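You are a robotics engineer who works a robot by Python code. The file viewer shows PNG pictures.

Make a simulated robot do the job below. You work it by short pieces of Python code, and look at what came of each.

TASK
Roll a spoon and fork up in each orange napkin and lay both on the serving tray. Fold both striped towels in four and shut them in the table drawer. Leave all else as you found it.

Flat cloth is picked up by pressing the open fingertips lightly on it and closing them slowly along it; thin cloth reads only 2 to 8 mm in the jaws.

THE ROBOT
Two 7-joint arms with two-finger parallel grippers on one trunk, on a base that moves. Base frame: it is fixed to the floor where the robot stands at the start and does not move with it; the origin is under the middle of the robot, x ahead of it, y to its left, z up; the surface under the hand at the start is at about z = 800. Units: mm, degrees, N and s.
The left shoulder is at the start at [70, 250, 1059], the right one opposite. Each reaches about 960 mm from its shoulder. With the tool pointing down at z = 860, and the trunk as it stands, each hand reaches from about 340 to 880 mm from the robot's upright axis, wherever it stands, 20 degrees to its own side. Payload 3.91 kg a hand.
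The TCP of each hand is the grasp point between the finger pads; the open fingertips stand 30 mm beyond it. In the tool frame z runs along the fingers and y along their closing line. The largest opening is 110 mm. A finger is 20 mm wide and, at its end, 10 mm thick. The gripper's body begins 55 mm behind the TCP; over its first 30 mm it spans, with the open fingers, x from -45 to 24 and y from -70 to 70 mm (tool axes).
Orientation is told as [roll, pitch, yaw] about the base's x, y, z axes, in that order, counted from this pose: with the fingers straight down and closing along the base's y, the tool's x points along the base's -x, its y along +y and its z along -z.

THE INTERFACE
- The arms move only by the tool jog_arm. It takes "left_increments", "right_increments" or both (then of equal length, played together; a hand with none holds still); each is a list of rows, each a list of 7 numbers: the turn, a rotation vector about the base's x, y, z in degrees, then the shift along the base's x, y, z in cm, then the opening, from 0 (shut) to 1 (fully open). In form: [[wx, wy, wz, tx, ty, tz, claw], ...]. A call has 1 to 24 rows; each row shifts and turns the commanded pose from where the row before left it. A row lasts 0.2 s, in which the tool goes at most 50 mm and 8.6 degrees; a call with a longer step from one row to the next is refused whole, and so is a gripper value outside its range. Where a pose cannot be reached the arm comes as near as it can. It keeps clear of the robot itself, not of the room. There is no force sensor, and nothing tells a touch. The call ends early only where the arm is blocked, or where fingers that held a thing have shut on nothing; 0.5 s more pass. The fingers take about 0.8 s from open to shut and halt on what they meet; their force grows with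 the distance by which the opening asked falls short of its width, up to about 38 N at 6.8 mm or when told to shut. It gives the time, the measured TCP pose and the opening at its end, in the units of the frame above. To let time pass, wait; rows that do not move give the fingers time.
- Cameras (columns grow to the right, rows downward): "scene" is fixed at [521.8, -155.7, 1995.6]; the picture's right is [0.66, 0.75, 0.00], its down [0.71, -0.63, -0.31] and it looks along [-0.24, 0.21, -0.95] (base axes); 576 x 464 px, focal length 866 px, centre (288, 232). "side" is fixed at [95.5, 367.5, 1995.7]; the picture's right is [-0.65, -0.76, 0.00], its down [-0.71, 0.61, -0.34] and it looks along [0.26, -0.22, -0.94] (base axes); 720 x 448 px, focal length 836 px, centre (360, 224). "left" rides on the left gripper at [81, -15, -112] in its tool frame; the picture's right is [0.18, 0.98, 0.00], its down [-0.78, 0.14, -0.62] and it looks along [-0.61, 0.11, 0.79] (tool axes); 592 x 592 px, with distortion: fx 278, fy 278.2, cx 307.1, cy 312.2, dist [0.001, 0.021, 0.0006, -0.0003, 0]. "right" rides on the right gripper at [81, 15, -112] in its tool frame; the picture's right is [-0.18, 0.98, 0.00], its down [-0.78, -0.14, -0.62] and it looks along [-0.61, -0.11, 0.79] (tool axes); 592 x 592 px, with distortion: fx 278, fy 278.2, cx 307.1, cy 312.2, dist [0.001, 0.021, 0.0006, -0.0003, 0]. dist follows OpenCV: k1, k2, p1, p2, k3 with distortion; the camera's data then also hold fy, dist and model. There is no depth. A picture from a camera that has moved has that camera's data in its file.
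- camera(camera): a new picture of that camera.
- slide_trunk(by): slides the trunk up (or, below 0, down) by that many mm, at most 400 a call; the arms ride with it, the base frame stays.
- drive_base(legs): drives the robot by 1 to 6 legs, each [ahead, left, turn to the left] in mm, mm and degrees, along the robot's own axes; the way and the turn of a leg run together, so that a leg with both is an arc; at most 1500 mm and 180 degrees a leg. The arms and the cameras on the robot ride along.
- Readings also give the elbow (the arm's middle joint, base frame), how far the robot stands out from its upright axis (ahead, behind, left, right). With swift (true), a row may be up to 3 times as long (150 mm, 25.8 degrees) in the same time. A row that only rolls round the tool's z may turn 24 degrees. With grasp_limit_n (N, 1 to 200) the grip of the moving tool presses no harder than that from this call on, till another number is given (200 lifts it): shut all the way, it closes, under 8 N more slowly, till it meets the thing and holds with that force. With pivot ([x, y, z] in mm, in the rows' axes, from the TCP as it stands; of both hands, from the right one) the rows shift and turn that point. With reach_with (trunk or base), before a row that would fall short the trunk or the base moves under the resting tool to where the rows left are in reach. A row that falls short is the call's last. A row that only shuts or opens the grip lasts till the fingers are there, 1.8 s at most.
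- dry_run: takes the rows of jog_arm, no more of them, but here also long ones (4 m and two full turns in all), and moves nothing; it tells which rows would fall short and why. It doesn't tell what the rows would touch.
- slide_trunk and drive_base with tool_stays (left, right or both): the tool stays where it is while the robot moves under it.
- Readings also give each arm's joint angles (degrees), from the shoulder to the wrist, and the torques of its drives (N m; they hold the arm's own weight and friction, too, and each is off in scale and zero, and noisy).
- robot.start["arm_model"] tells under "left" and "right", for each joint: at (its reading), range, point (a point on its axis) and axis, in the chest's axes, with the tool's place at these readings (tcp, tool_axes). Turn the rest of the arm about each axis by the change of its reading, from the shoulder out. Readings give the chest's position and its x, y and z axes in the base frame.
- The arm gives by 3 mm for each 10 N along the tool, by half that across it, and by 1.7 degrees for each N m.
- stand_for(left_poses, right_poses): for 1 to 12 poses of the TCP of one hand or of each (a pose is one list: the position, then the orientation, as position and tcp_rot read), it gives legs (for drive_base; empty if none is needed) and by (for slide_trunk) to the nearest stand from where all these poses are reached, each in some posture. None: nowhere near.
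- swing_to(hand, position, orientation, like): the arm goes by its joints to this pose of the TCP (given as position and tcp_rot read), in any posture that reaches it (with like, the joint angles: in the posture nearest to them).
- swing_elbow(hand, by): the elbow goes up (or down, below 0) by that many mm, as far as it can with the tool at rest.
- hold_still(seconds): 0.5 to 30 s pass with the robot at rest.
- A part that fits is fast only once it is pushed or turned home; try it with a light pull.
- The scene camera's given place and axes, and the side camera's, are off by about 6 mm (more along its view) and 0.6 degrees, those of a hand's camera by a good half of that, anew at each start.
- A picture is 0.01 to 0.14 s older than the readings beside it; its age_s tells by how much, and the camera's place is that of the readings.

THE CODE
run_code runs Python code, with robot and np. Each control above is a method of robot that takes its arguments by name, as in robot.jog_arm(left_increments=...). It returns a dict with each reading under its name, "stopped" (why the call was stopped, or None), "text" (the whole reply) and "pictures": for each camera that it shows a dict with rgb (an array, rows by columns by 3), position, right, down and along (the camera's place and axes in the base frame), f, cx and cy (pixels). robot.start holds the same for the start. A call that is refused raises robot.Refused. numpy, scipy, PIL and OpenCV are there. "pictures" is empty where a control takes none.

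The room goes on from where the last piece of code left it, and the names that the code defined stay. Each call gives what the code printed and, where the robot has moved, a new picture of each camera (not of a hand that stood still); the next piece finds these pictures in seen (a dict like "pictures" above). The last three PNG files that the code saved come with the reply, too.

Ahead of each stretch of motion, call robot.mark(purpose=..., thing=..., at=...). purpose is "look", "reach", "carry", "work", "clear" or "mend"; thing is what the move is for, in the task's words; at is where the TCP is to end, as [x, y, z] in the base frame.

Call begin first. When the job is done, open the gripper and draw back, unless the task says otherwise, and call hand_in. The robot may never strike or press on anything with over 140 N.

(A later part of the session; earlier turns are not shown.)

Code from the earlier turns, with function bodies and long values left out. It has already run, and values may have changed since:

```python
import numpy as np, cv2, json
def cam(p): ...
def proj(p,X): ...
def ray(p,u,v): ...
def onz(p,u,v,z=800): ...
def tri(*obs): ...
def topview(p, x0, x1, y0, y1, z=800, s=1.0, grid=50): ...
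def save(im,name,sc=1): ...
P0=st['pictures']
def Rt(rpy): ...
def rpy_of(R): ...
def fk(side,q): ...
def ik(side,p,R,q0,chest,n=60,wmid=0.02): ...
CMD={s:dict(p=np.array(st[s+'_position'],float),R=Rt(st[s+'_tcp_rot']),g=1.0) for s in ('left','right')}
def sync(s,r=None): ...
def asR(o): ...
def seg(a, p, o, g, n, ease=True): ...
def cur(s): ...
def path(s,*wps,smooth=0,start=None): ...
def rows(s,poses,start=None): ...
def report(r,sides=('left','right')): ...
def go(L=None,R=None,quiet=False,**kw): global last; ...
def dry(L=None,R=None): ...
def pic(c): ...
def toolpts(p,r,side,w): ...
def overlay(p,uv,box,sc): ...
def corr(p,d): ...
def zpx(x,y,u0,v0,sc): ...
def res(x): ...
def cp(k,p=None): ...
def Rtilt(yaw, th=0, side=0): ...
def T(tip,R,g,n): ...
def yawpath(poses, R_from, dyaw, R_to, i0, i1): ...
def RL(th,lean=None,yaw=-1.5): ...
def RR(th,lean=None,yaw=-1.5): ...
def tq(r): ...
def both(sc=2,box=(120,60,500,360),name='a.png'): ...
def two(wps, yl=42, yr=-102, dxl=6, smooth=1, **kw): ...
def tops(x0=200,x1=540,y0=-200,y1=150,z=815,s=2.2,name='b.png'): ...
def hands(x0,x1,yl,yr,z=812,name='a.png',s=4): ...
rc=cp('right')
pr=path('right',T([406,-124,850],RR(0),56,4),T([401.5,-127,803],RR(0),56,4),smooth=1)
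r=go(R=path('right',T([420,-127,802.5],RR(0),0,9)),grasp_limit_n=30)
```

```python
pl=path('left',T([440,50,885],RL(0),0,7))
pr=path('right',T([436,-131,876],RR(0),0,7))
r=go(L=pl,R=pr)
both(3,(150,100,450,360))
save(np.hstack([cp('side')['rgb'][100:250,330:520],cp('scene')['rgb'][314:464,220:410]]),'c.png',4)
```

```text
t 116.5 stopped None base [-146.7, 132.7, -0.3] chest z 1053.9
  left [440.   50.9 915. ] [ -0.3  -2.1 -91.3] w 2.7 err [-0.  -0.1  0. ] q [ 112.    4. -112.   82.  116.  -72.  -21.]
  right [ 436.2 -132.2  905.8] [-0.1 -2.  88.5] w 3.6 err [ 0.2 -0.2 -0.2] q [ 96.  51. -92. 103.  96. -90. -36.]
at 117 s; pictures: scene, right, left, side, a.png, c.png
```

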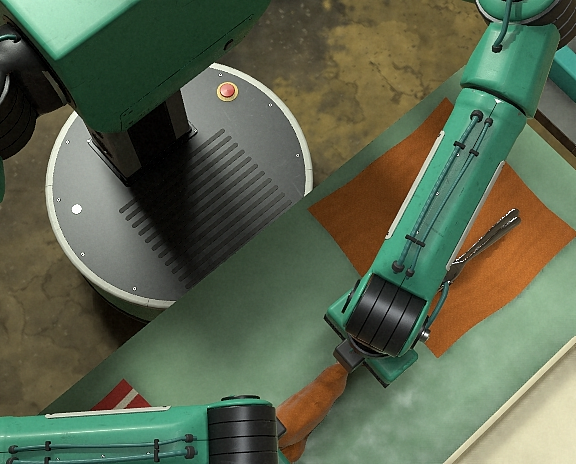

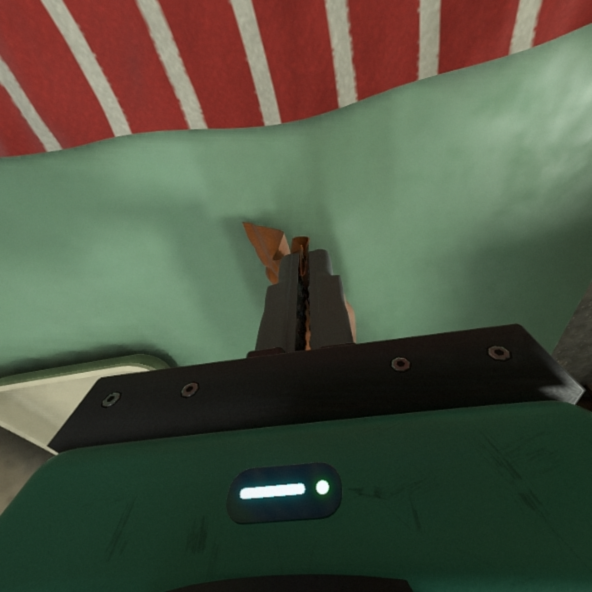

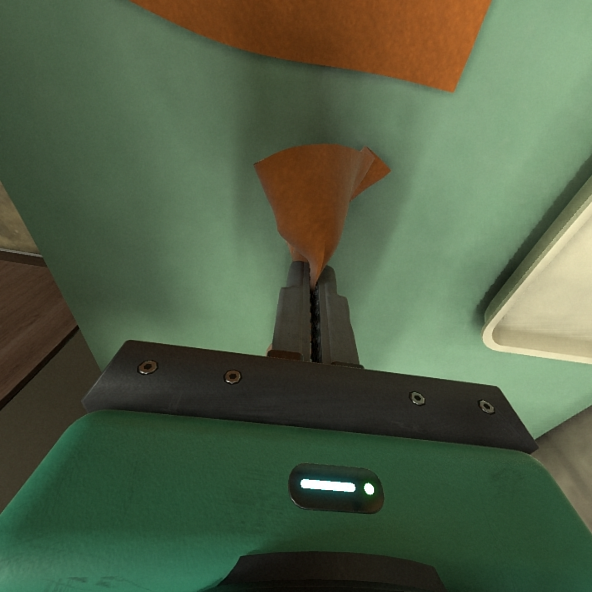

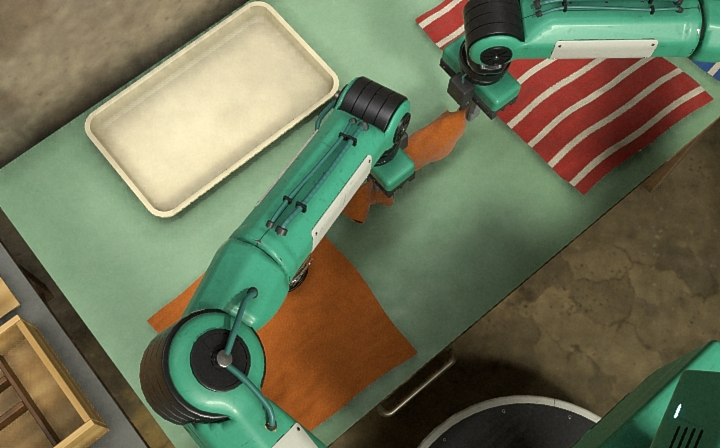

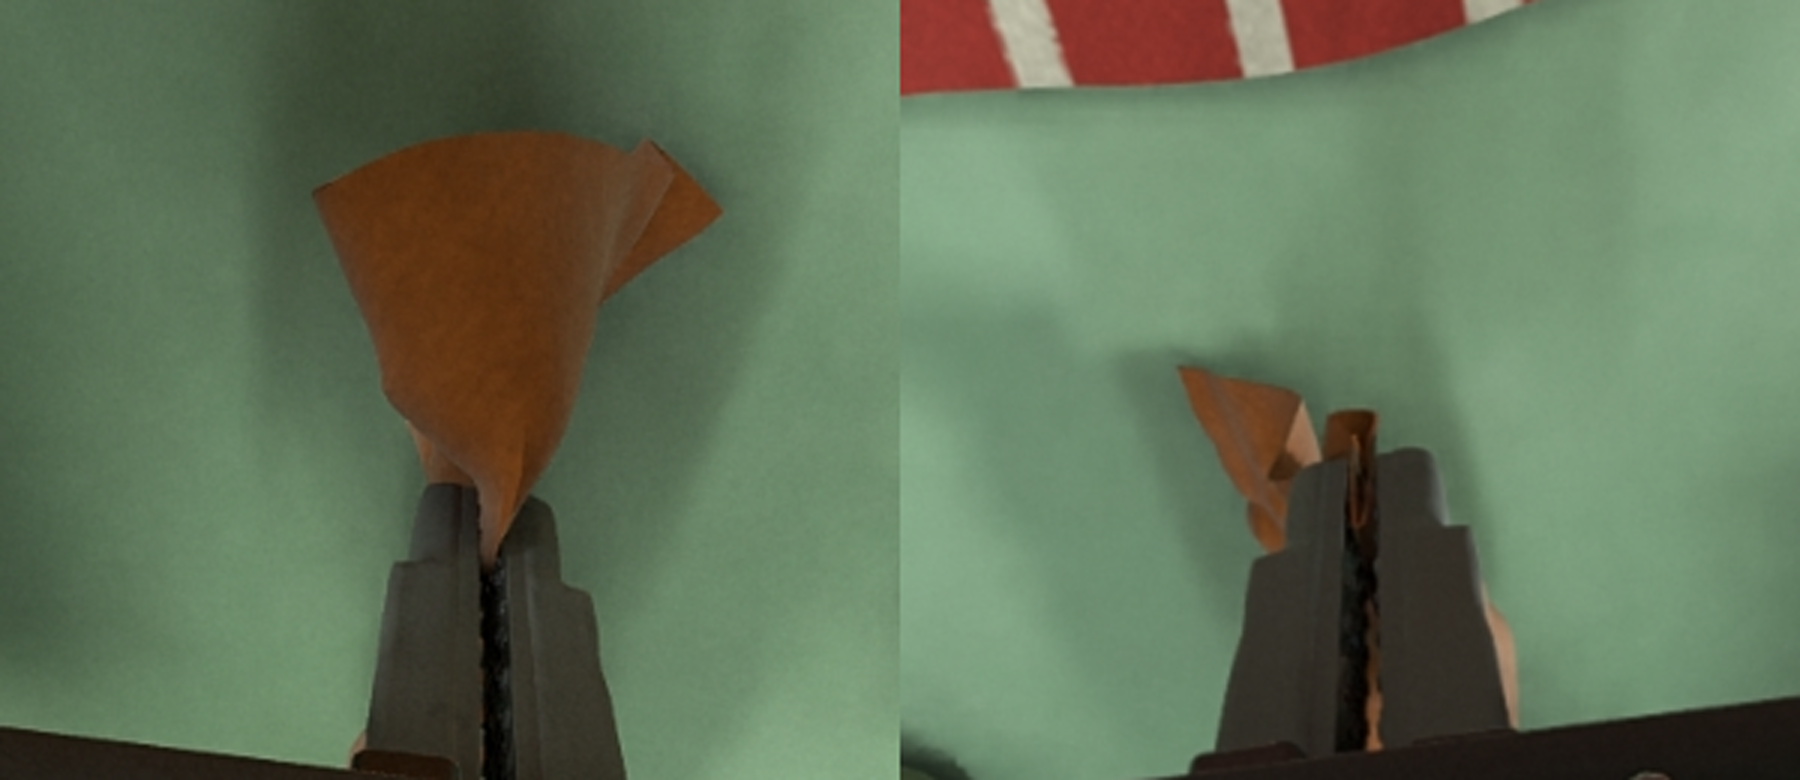

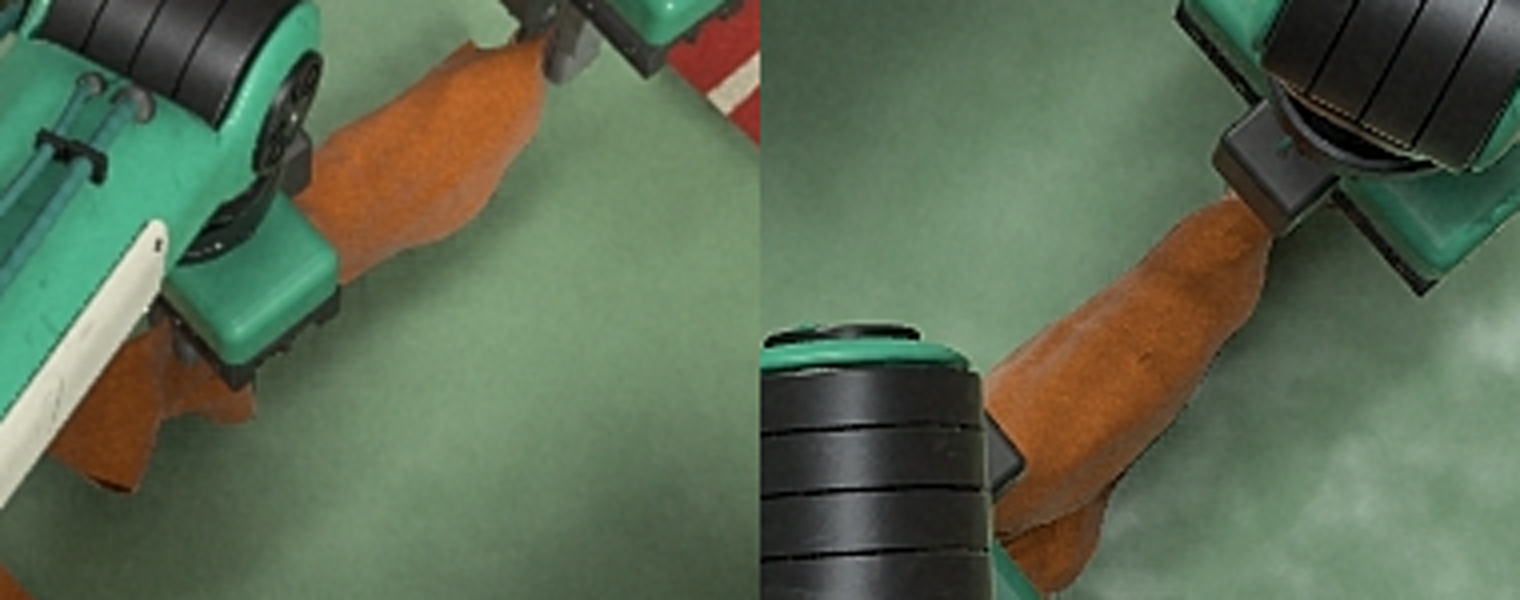

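```python
ims=[]
for z in (820,828,836):
    ims.append(np.hstack([topview(cp(k,p),580,680,-70,130,z=z,s=2.5,grid=20) for k,p in (('side',P0['side']),('scene',P0['scene']),('right',P0['right']))]))
save(np.vstack(ims),'a.png')
save(topview(cp('side'),580,870,-80,350,z=828,s=3,grid=50),'b.png')
```

```text
at 117 s; pictures: a.png, b.png
```

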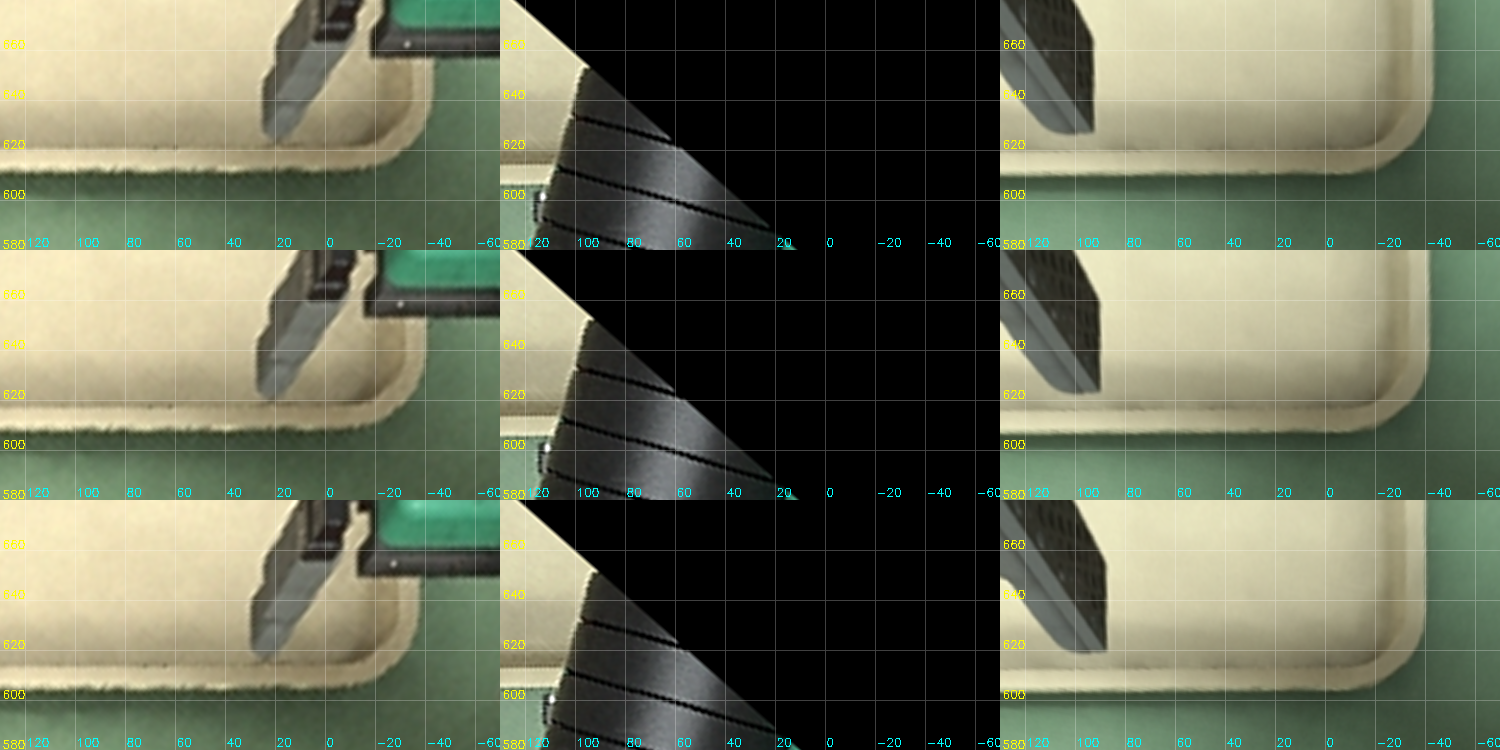

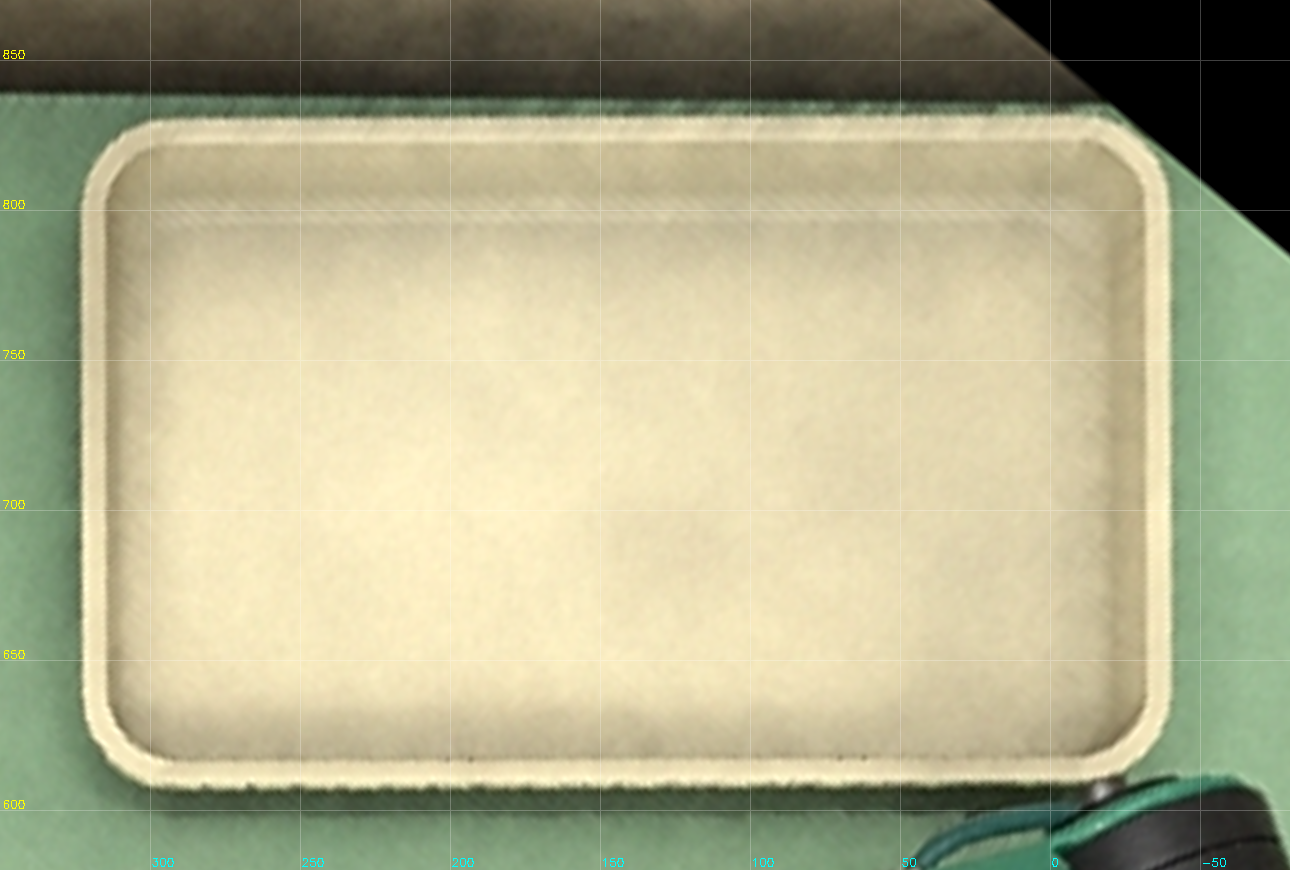

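```python
def carry(wps,yl,yr,dxl,dzl,smooth=2):
    pl=path('left',*[T([x+dxl,yl+dy,z+dzl],RL(th,yaw=-0.5),0,n) for x,dy,z,th,n in wps],smooth=smooth)
    pr=path('right',*[T([x,yr+dy,z],RR(th,yaw=-0.5),0,n) for x,dy,z,th,n in wps],smooth=smooth)
    return pl,pr
pl,pr=carry([(520,135,878,6,6),(605,156,866,16,4),(690,156,846,26,5),(745,156,828,32,4)],50,-131,3,9)
d=dry(L=pl+seg(pl[-1],*T([768,206,824],RL(34),0,2)),R=pr+seg(pr[-1],*T([765,25,815],RR(34),0,2)))
if 'every row' in d['text']:
    robot.mark(purpose='carry',thing='right napkin roll',at=list(pr[-1][0]))
    r=go(L=pl,R=pr)
    both(3,(150,100,450,360))
    save(topview(cp('side'),580,870,-80,350,z=820,s=3,grid=50),'b.png')
```

```text
every row is in reach
t 121.1 stopped None base [-146.7, 132.7, -0.3] chest z 1052.6
  left [732.8 207.4 862.5] [ 32.2  -1.6 -91.7] w 2.7 err [0.7 0.2 0.1] q [  99.    6. -120.   47.   96.  -49.  -46.]
  right [729.5  24.6 853.5] [-32.1  -1.7  90.3] w 3.6 err [0.4 0.5 0.1] q [ 89.  12. -95.  50.  72. -60. -47.]
at 121 s; pictures: scene, right, left, side, a.png, b.png
```

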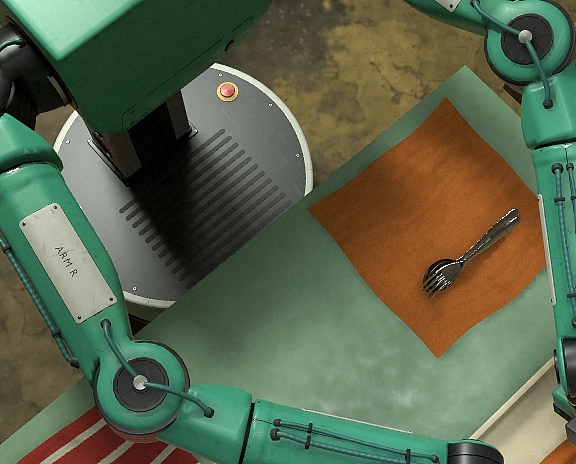

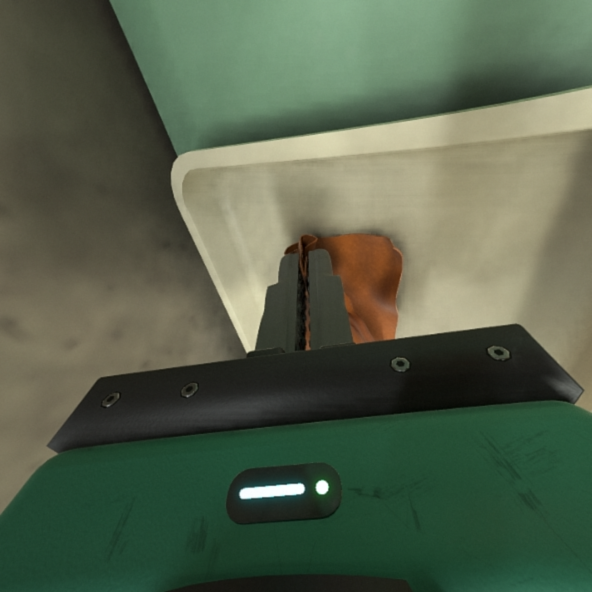

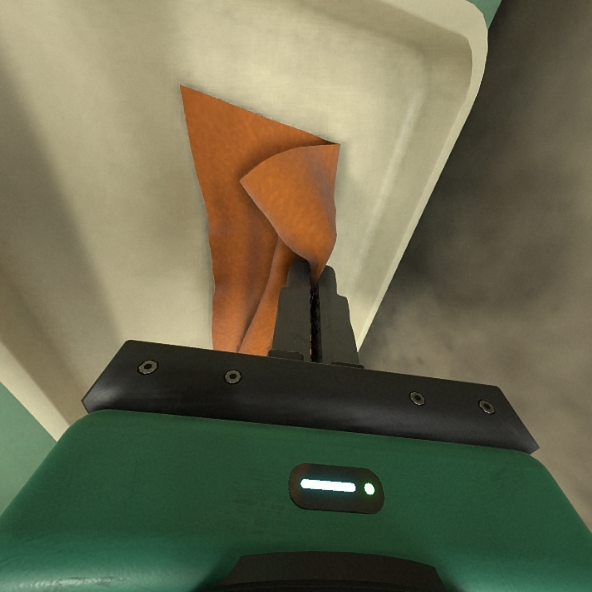

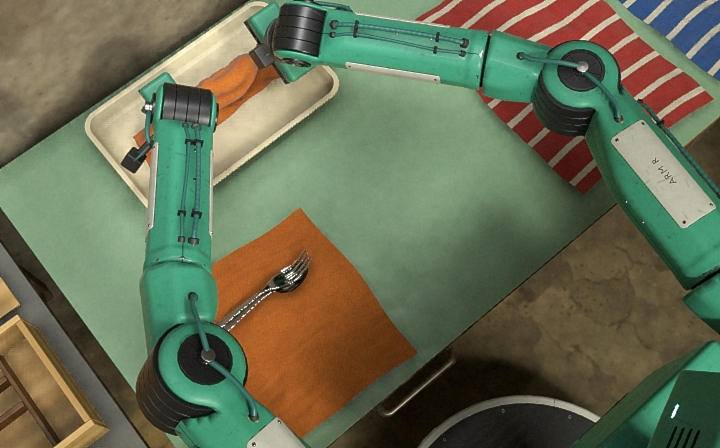

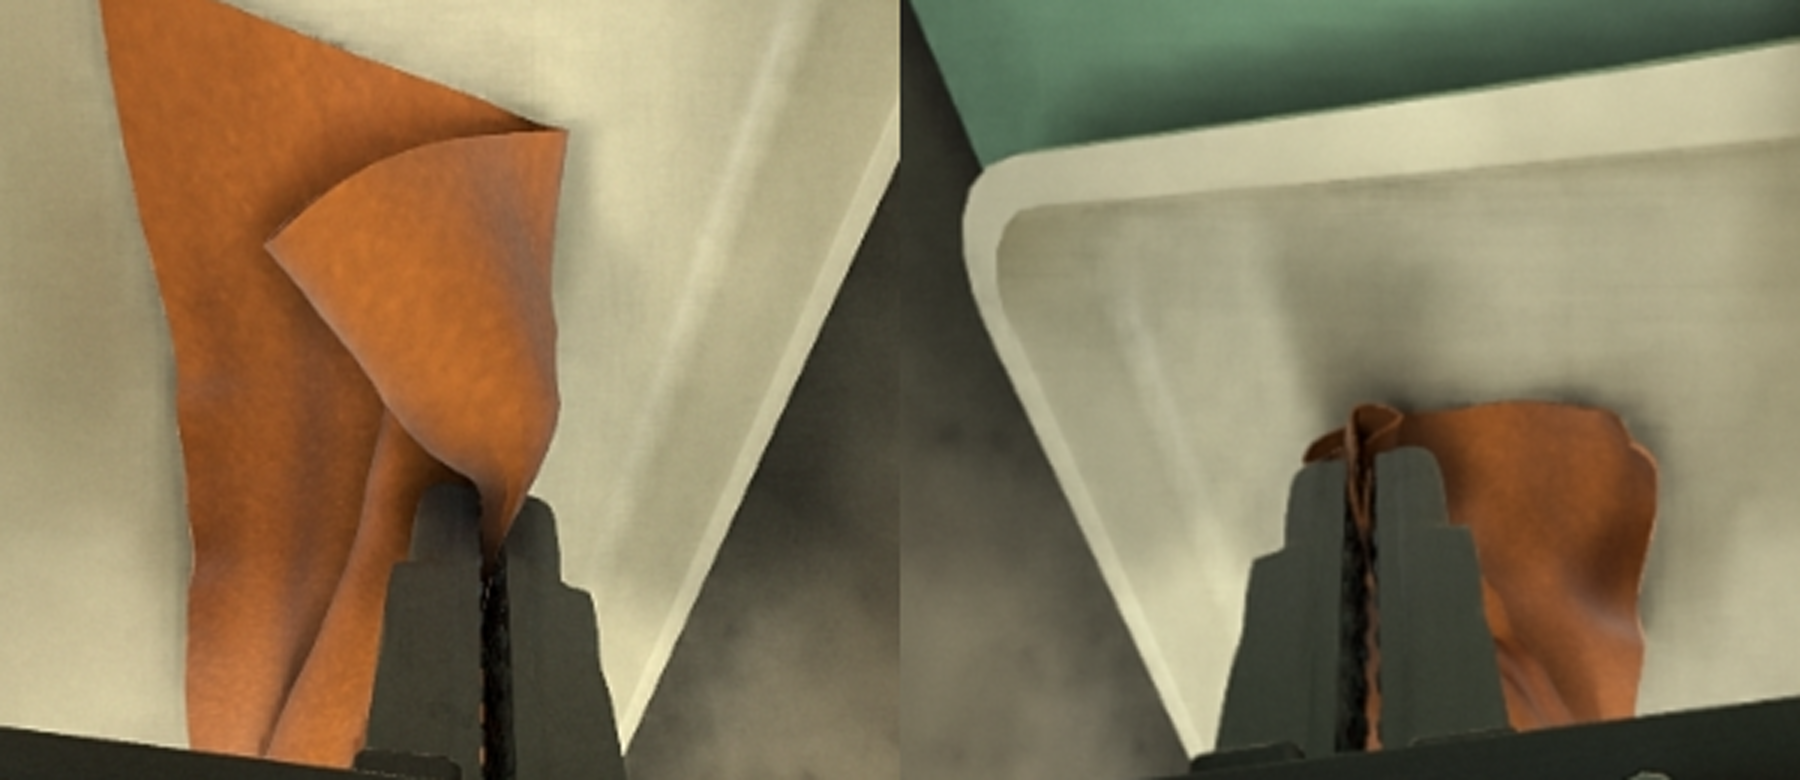

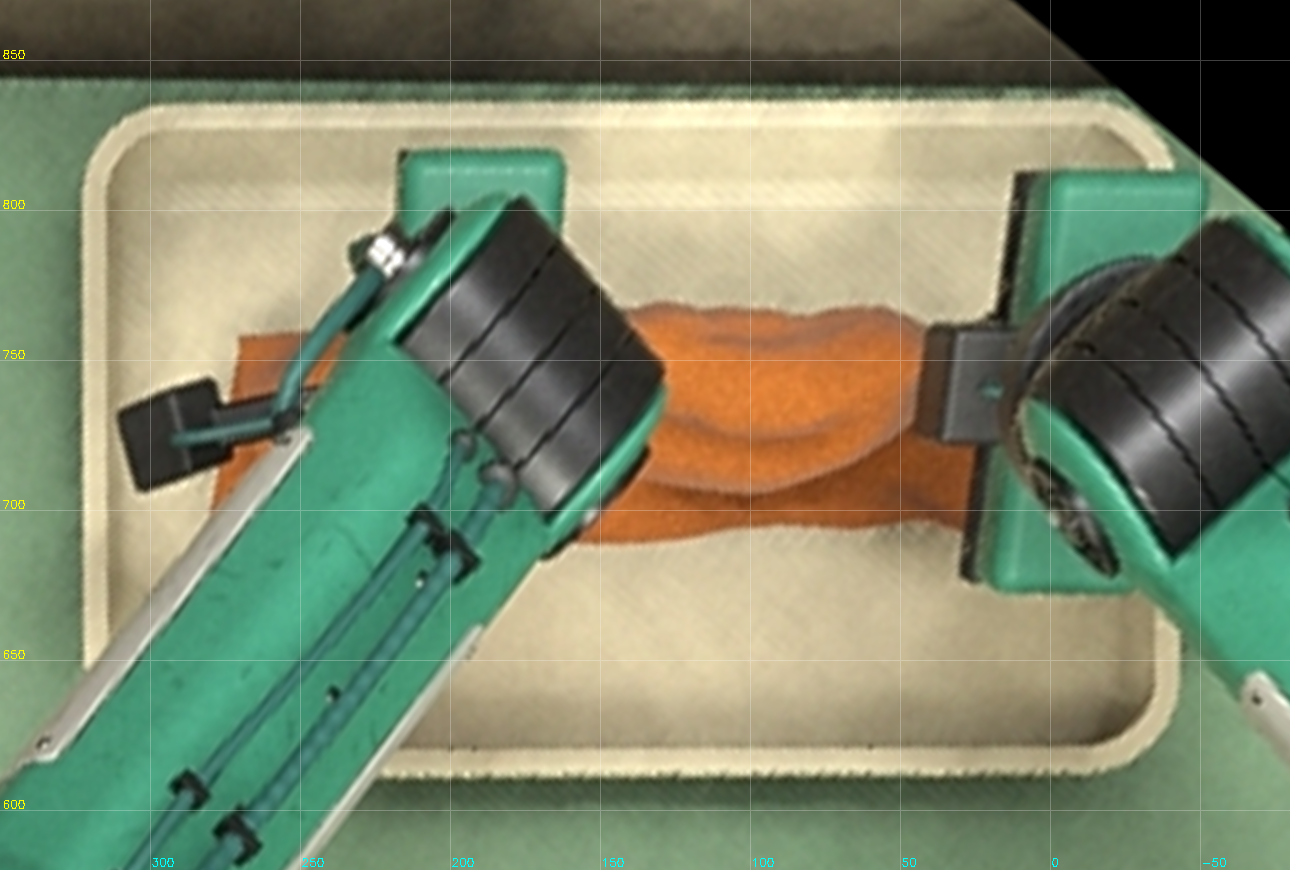

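```python
pl=path('left',T([785,206,832],RL(42,yaw=-0.5),0,4),T([768,206,832],RL(45,yaw=-0.5),0,2),T([748,206,826],RL(45,yaw=-0.5),0,3))
pr=path('right',T([783,25,824],RR(42,yaw=-0.5),0,4),T([768,25,826],RR(45,yaw=-0.5),0,2),T([750,25,822],RR(45,yaw=-0.5),0,3))
d=dry(L=pl,R=pr)
if 'every row' in d['text']:
    robot.mark(purpose='work',thing='right napkin roll',at=list(pr[-1][0]))
    r=go(L=pl,R=pr);tq(r)
    both(3,(150,60,450,360))
    save(topview(cp('side'),580,870,-80,350,z=820,s=3,grid=50),'b.png')
```

```text
every row is in reach
t 123.9 stopped None base [-146.7, 132.7, -0.3] chest z 1053.6
  left [727.3 207.9 846.9] [ 44.8  -1.3 -91.9] w 2.7 err [ 0.5  0.7 -0.3] q [  99.   11. -122.   60.   71.  -41.  -23.]
  right [729.3  24.6 842.8] [-45.1  -1.5  91. ] w 3.6 err [ 0.5  0.5 -0.4] q [ 88.  17. -99.  60.  56. -50. -30.]
   tq [29.38, -0.78, 7.33, -4.13, -0.53, 0.22, -0.07] [24.56, 1.42, 12.39, -0.83, -0.84, 0.3, 0.07]
at 124 s; pictures: scene, right, left, side, a.png, b.png
```

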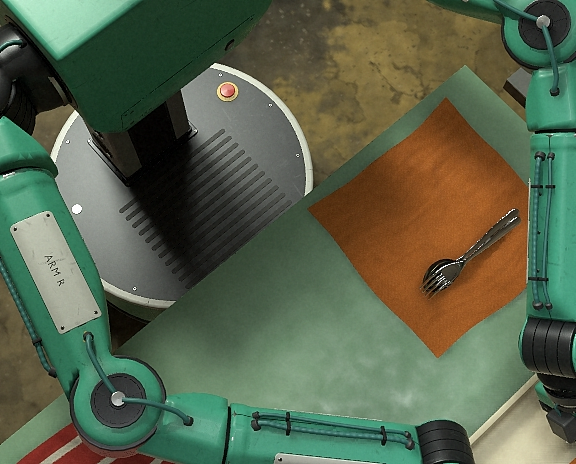

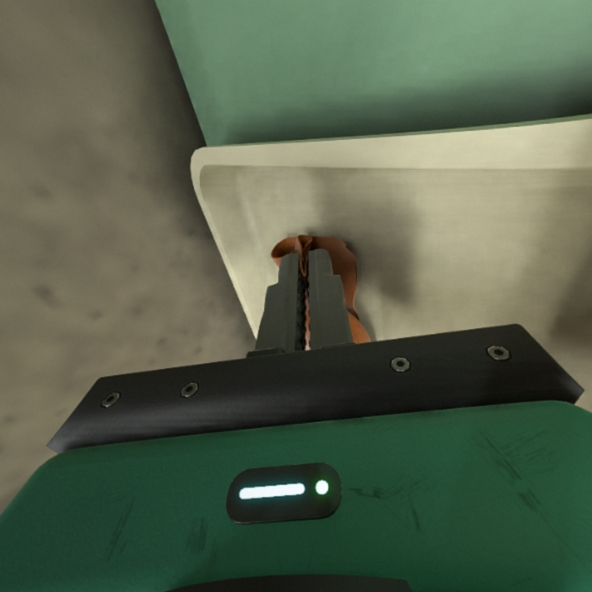

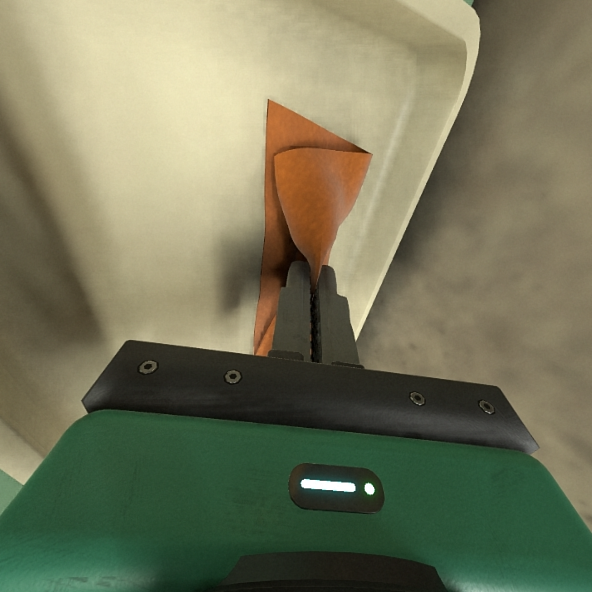

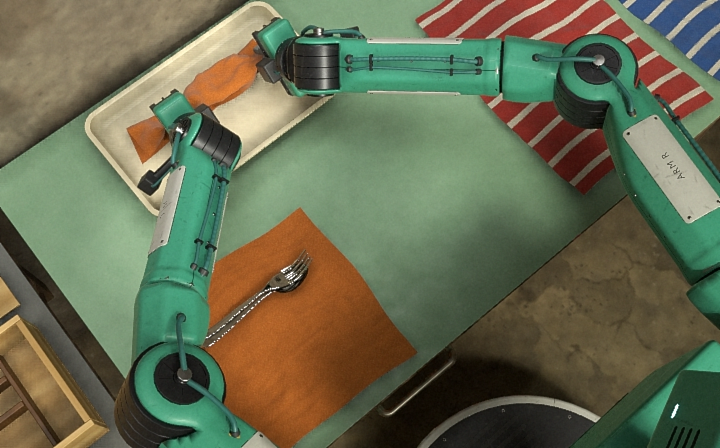

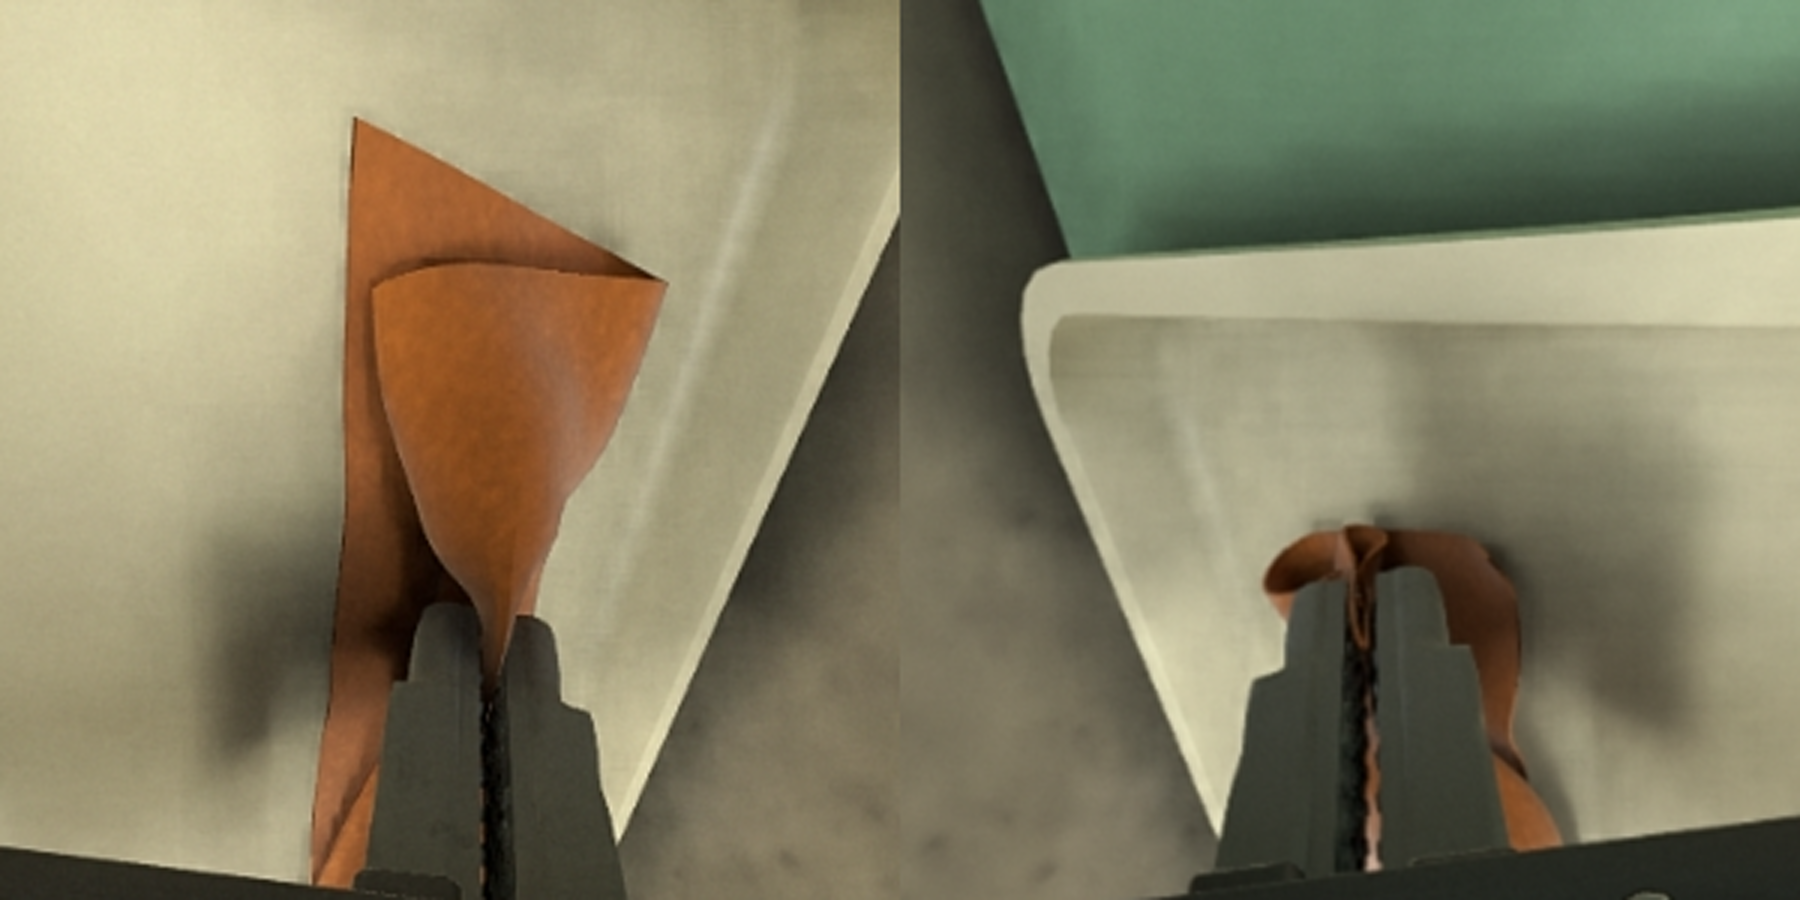

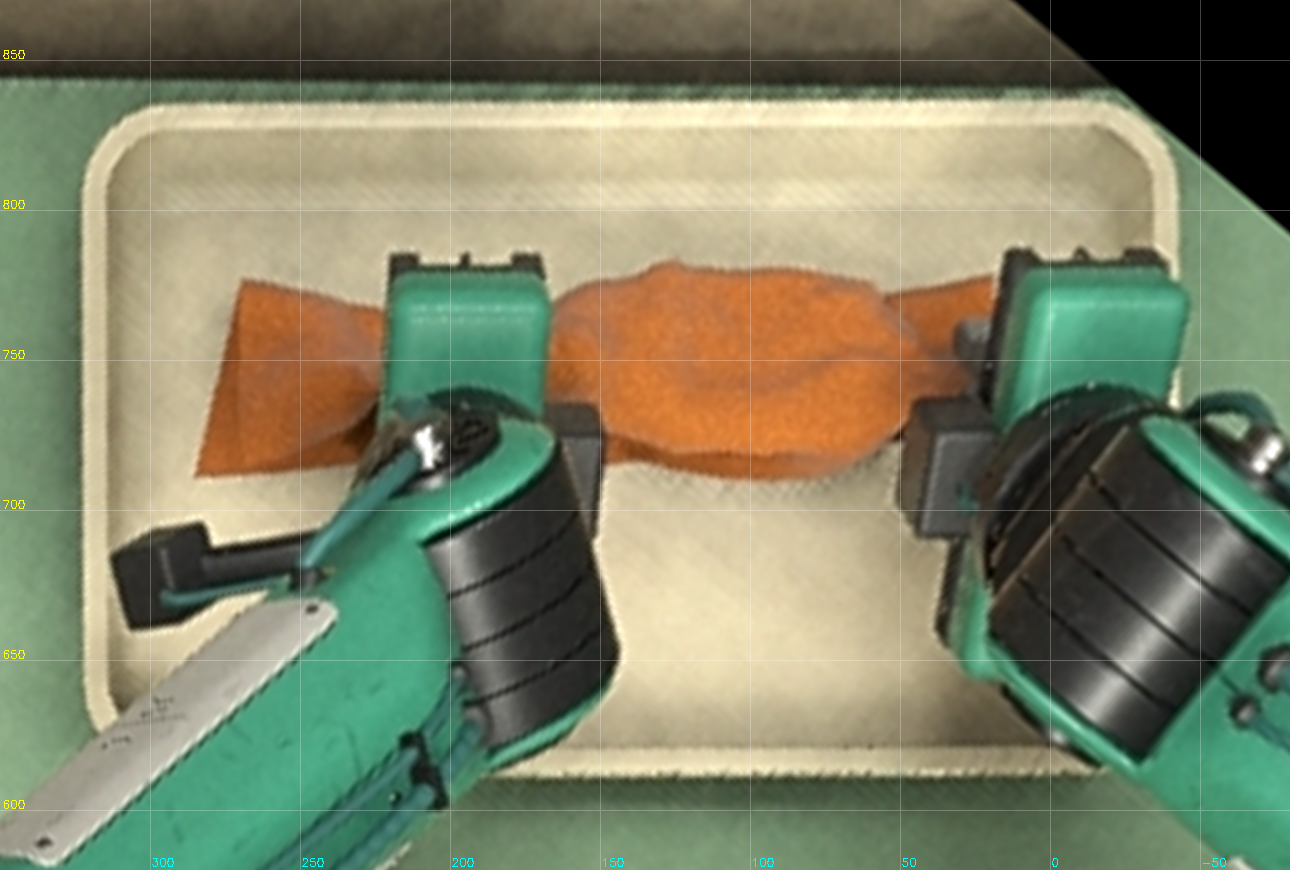

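```python
robot.mark(purpose='clear',thing='right napkin roll',at=[640,60,915])
pl=path('left',T([743,206,828],RL(45,yaw=-0.5),16,3),T([715,210,868],RL(40),26,3),T([600,290,895],RL(18),32,5),smooth=1)
pr=path('right',T([744,25,826],RR(45,yaw=-0.5),16,3),T([705,27,872],RR(40),26,3),T([590,110,895],RR(18),32,5),smooth=1)
r=go(L=pl,R=pr)
save(topview(cp('side'),580,870,-80,350,z=815,s=3,grid=50),'b.png')
```

```text
t 127.7 stopped None base [-146.7, 132.7, -0.3] chest z 1053.2
  left [590.7 291.5 923.5] [ 18.1  -2.1 -92.2] w 33.0 err [-0.1  0.2 -0. ] q [ 111.   28. -116.   81.   98.  -64.  -41.]
  right [581.1 109.5 923.6] [-18.1  -1.9  89.1] w 32.7 err [0.4 0.3 0.1] q [ 97.  15. -93.  75.  82. -80. -28.]
at 128 s; pictures: scene, right, left, side, b.png
```

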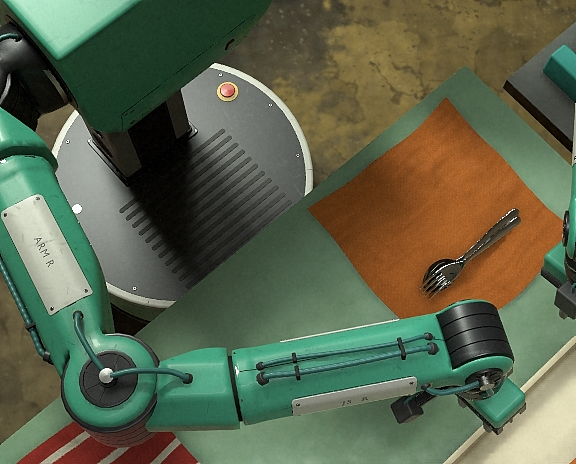

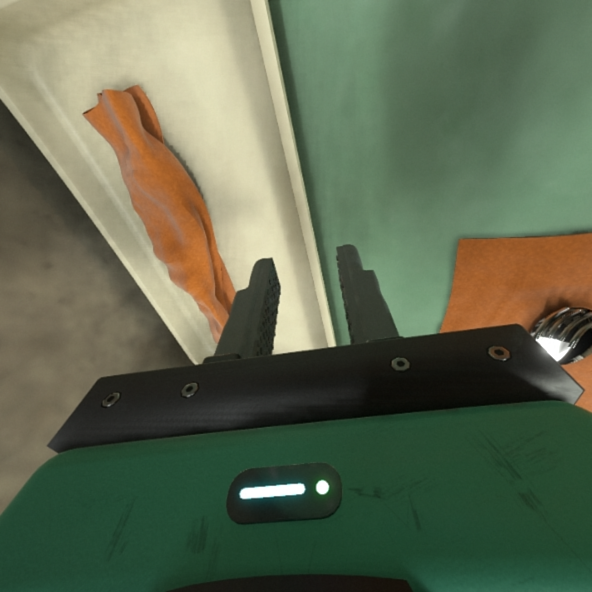

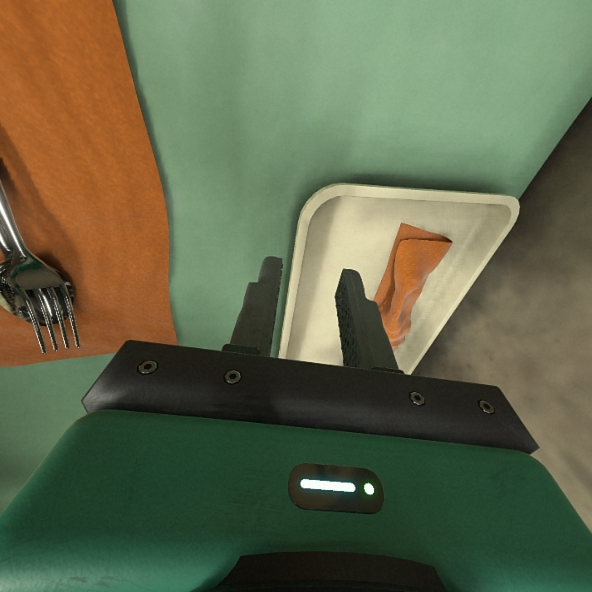

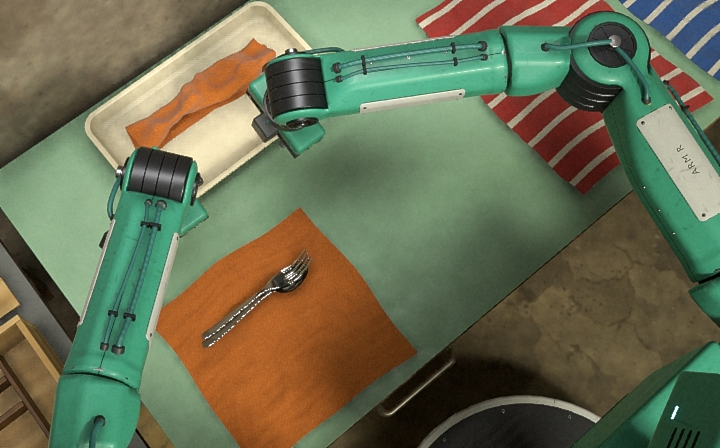

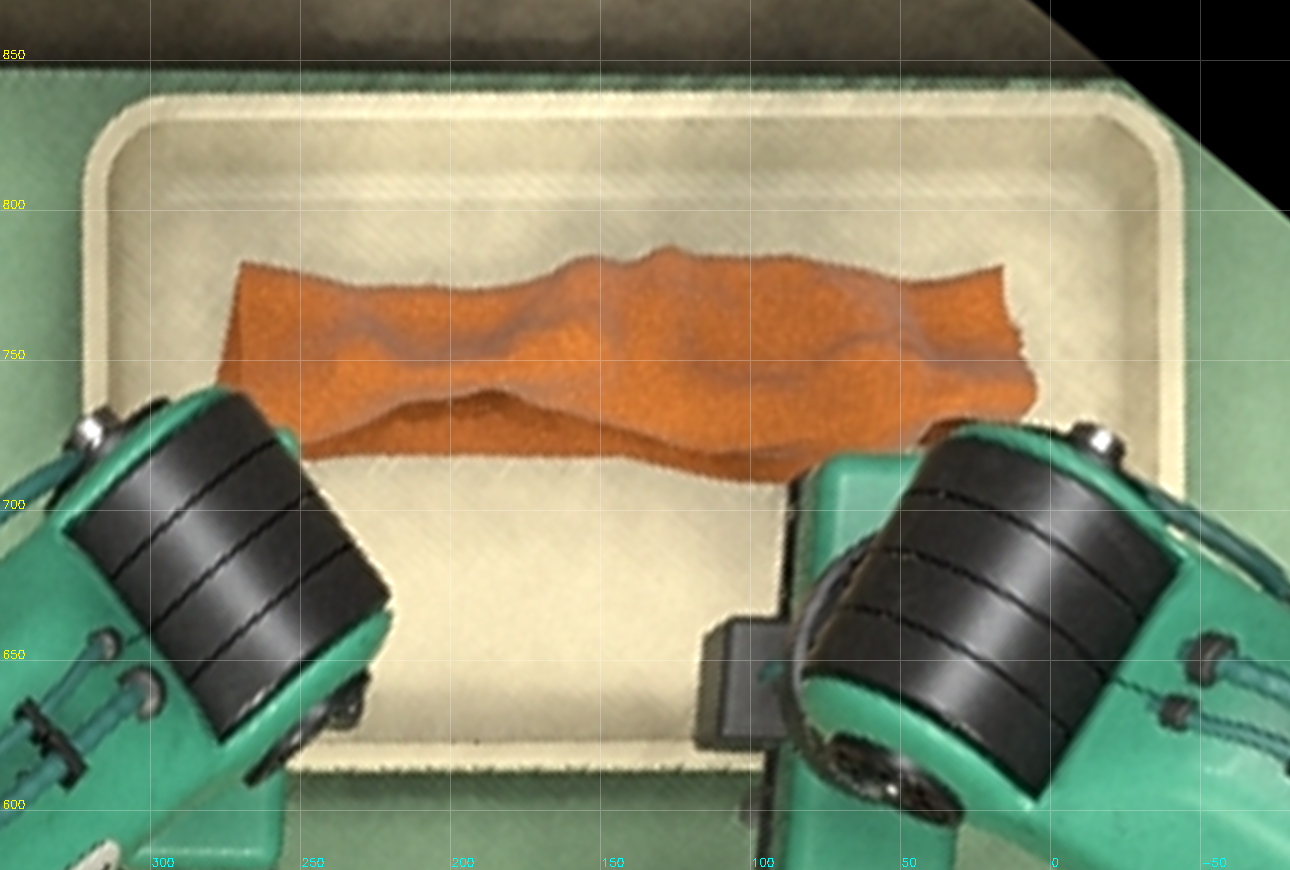

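```python
save(np.hstack([cv2.resize(pic('right')['rgb'][70:360,60:260],None,fx=3.5,fy=3.5,interpolation=cv2.INTER_CUBIC)[:1000],cv2.resize(pic('left')['rgb'][200:370,350:470],None,fx=6,fy=6,interpolation=cv2.INTER_CUBIC)[:1000]]),'a.png')
tops(200,560,110,460,z=808)
```

```text
at 128 s; pictures: a.png, b.png
```

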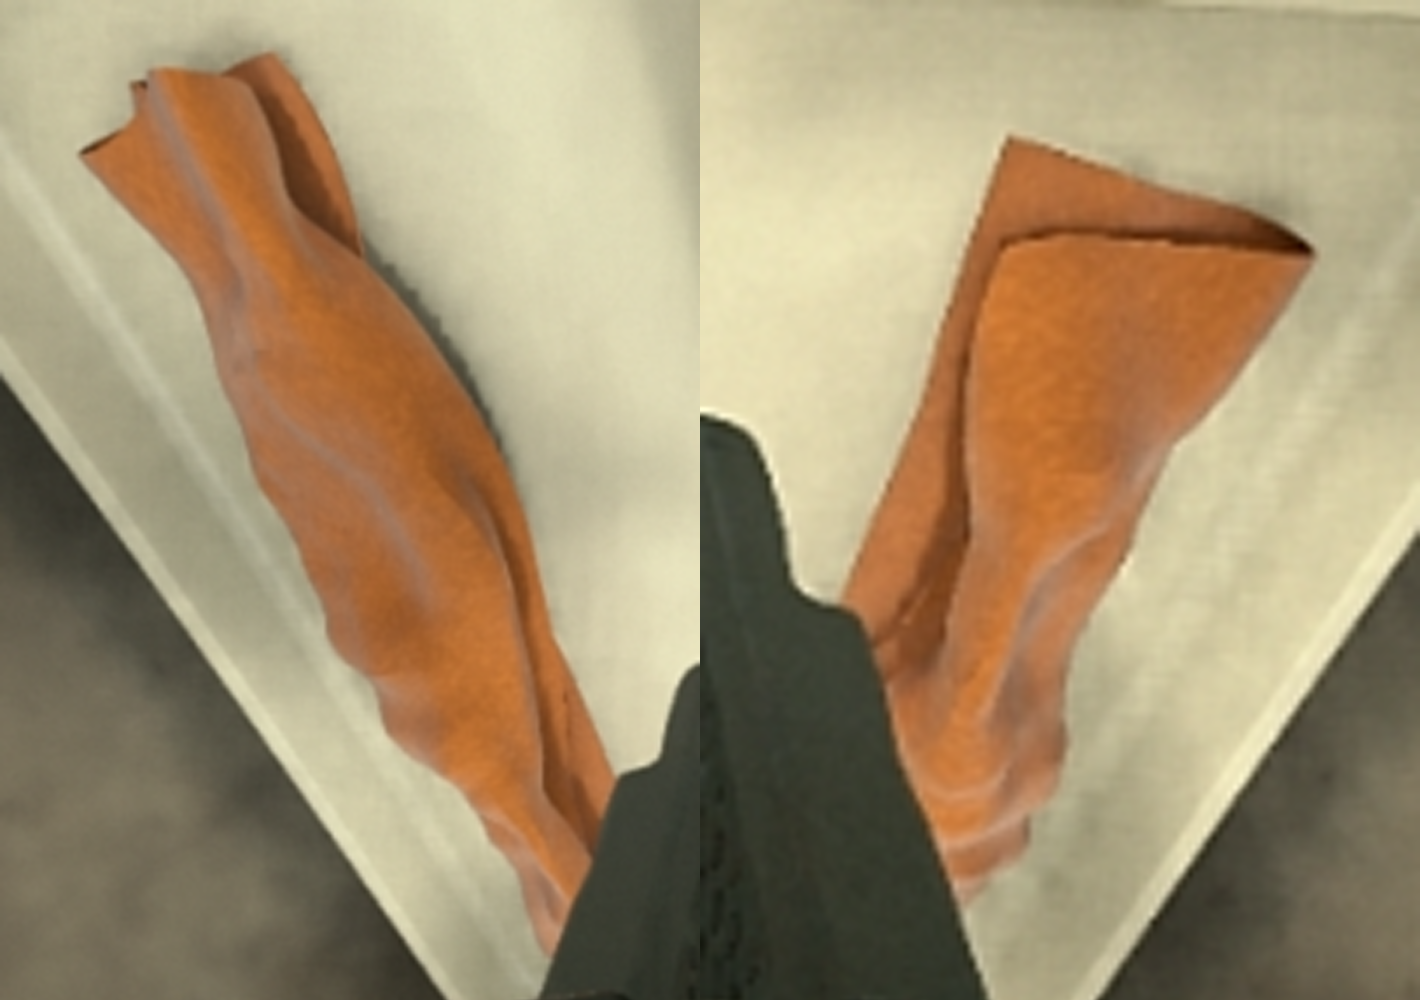

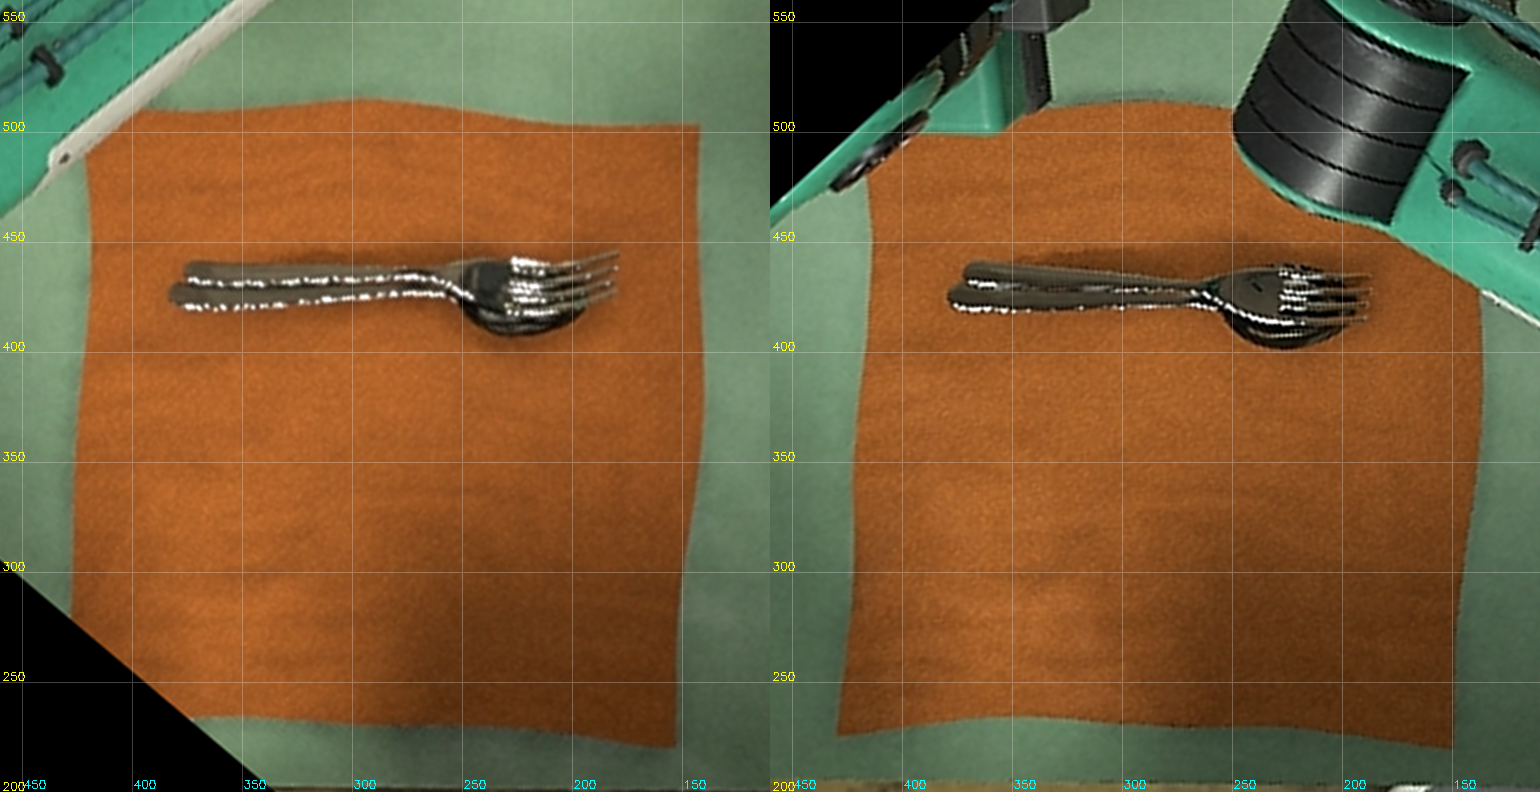

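```python
robot.mark(purpose='reach',thing='left napkin',at=[490,210,843])
pl=path('left',T([505,348,850],RL(0),24,4),T([497,350,814],RL(0),24,3),smooth=1)
pr=path('right',T([500,205,850],RR(0),24,4),T([488,208,814],RR(0),24,3),smooth=1)
r=go(L=pl,R=pr)
hands(390,540,350,208,z=804)
```

```text
t 129.7 stopped None base [-146.7, 132.7, -0.3] chest z 1053.1
  left [496.8 351.8 843.4] [  0.   -2.2 -91.5] w 23.1 err [-0.2  0.8 -0.6] q [ 107.   37. -118.   91.  105.  -71.  -44.]
  right [488.1 207.8 843.7] [-0.1 -1.8 88.6] w 23.7 err [ 0.1  0.8 -0.3] q [ 90.   5. -92.  72.  91. -86. -21.]
at 130 s; pictures: scene, right, left, side, a.png
```

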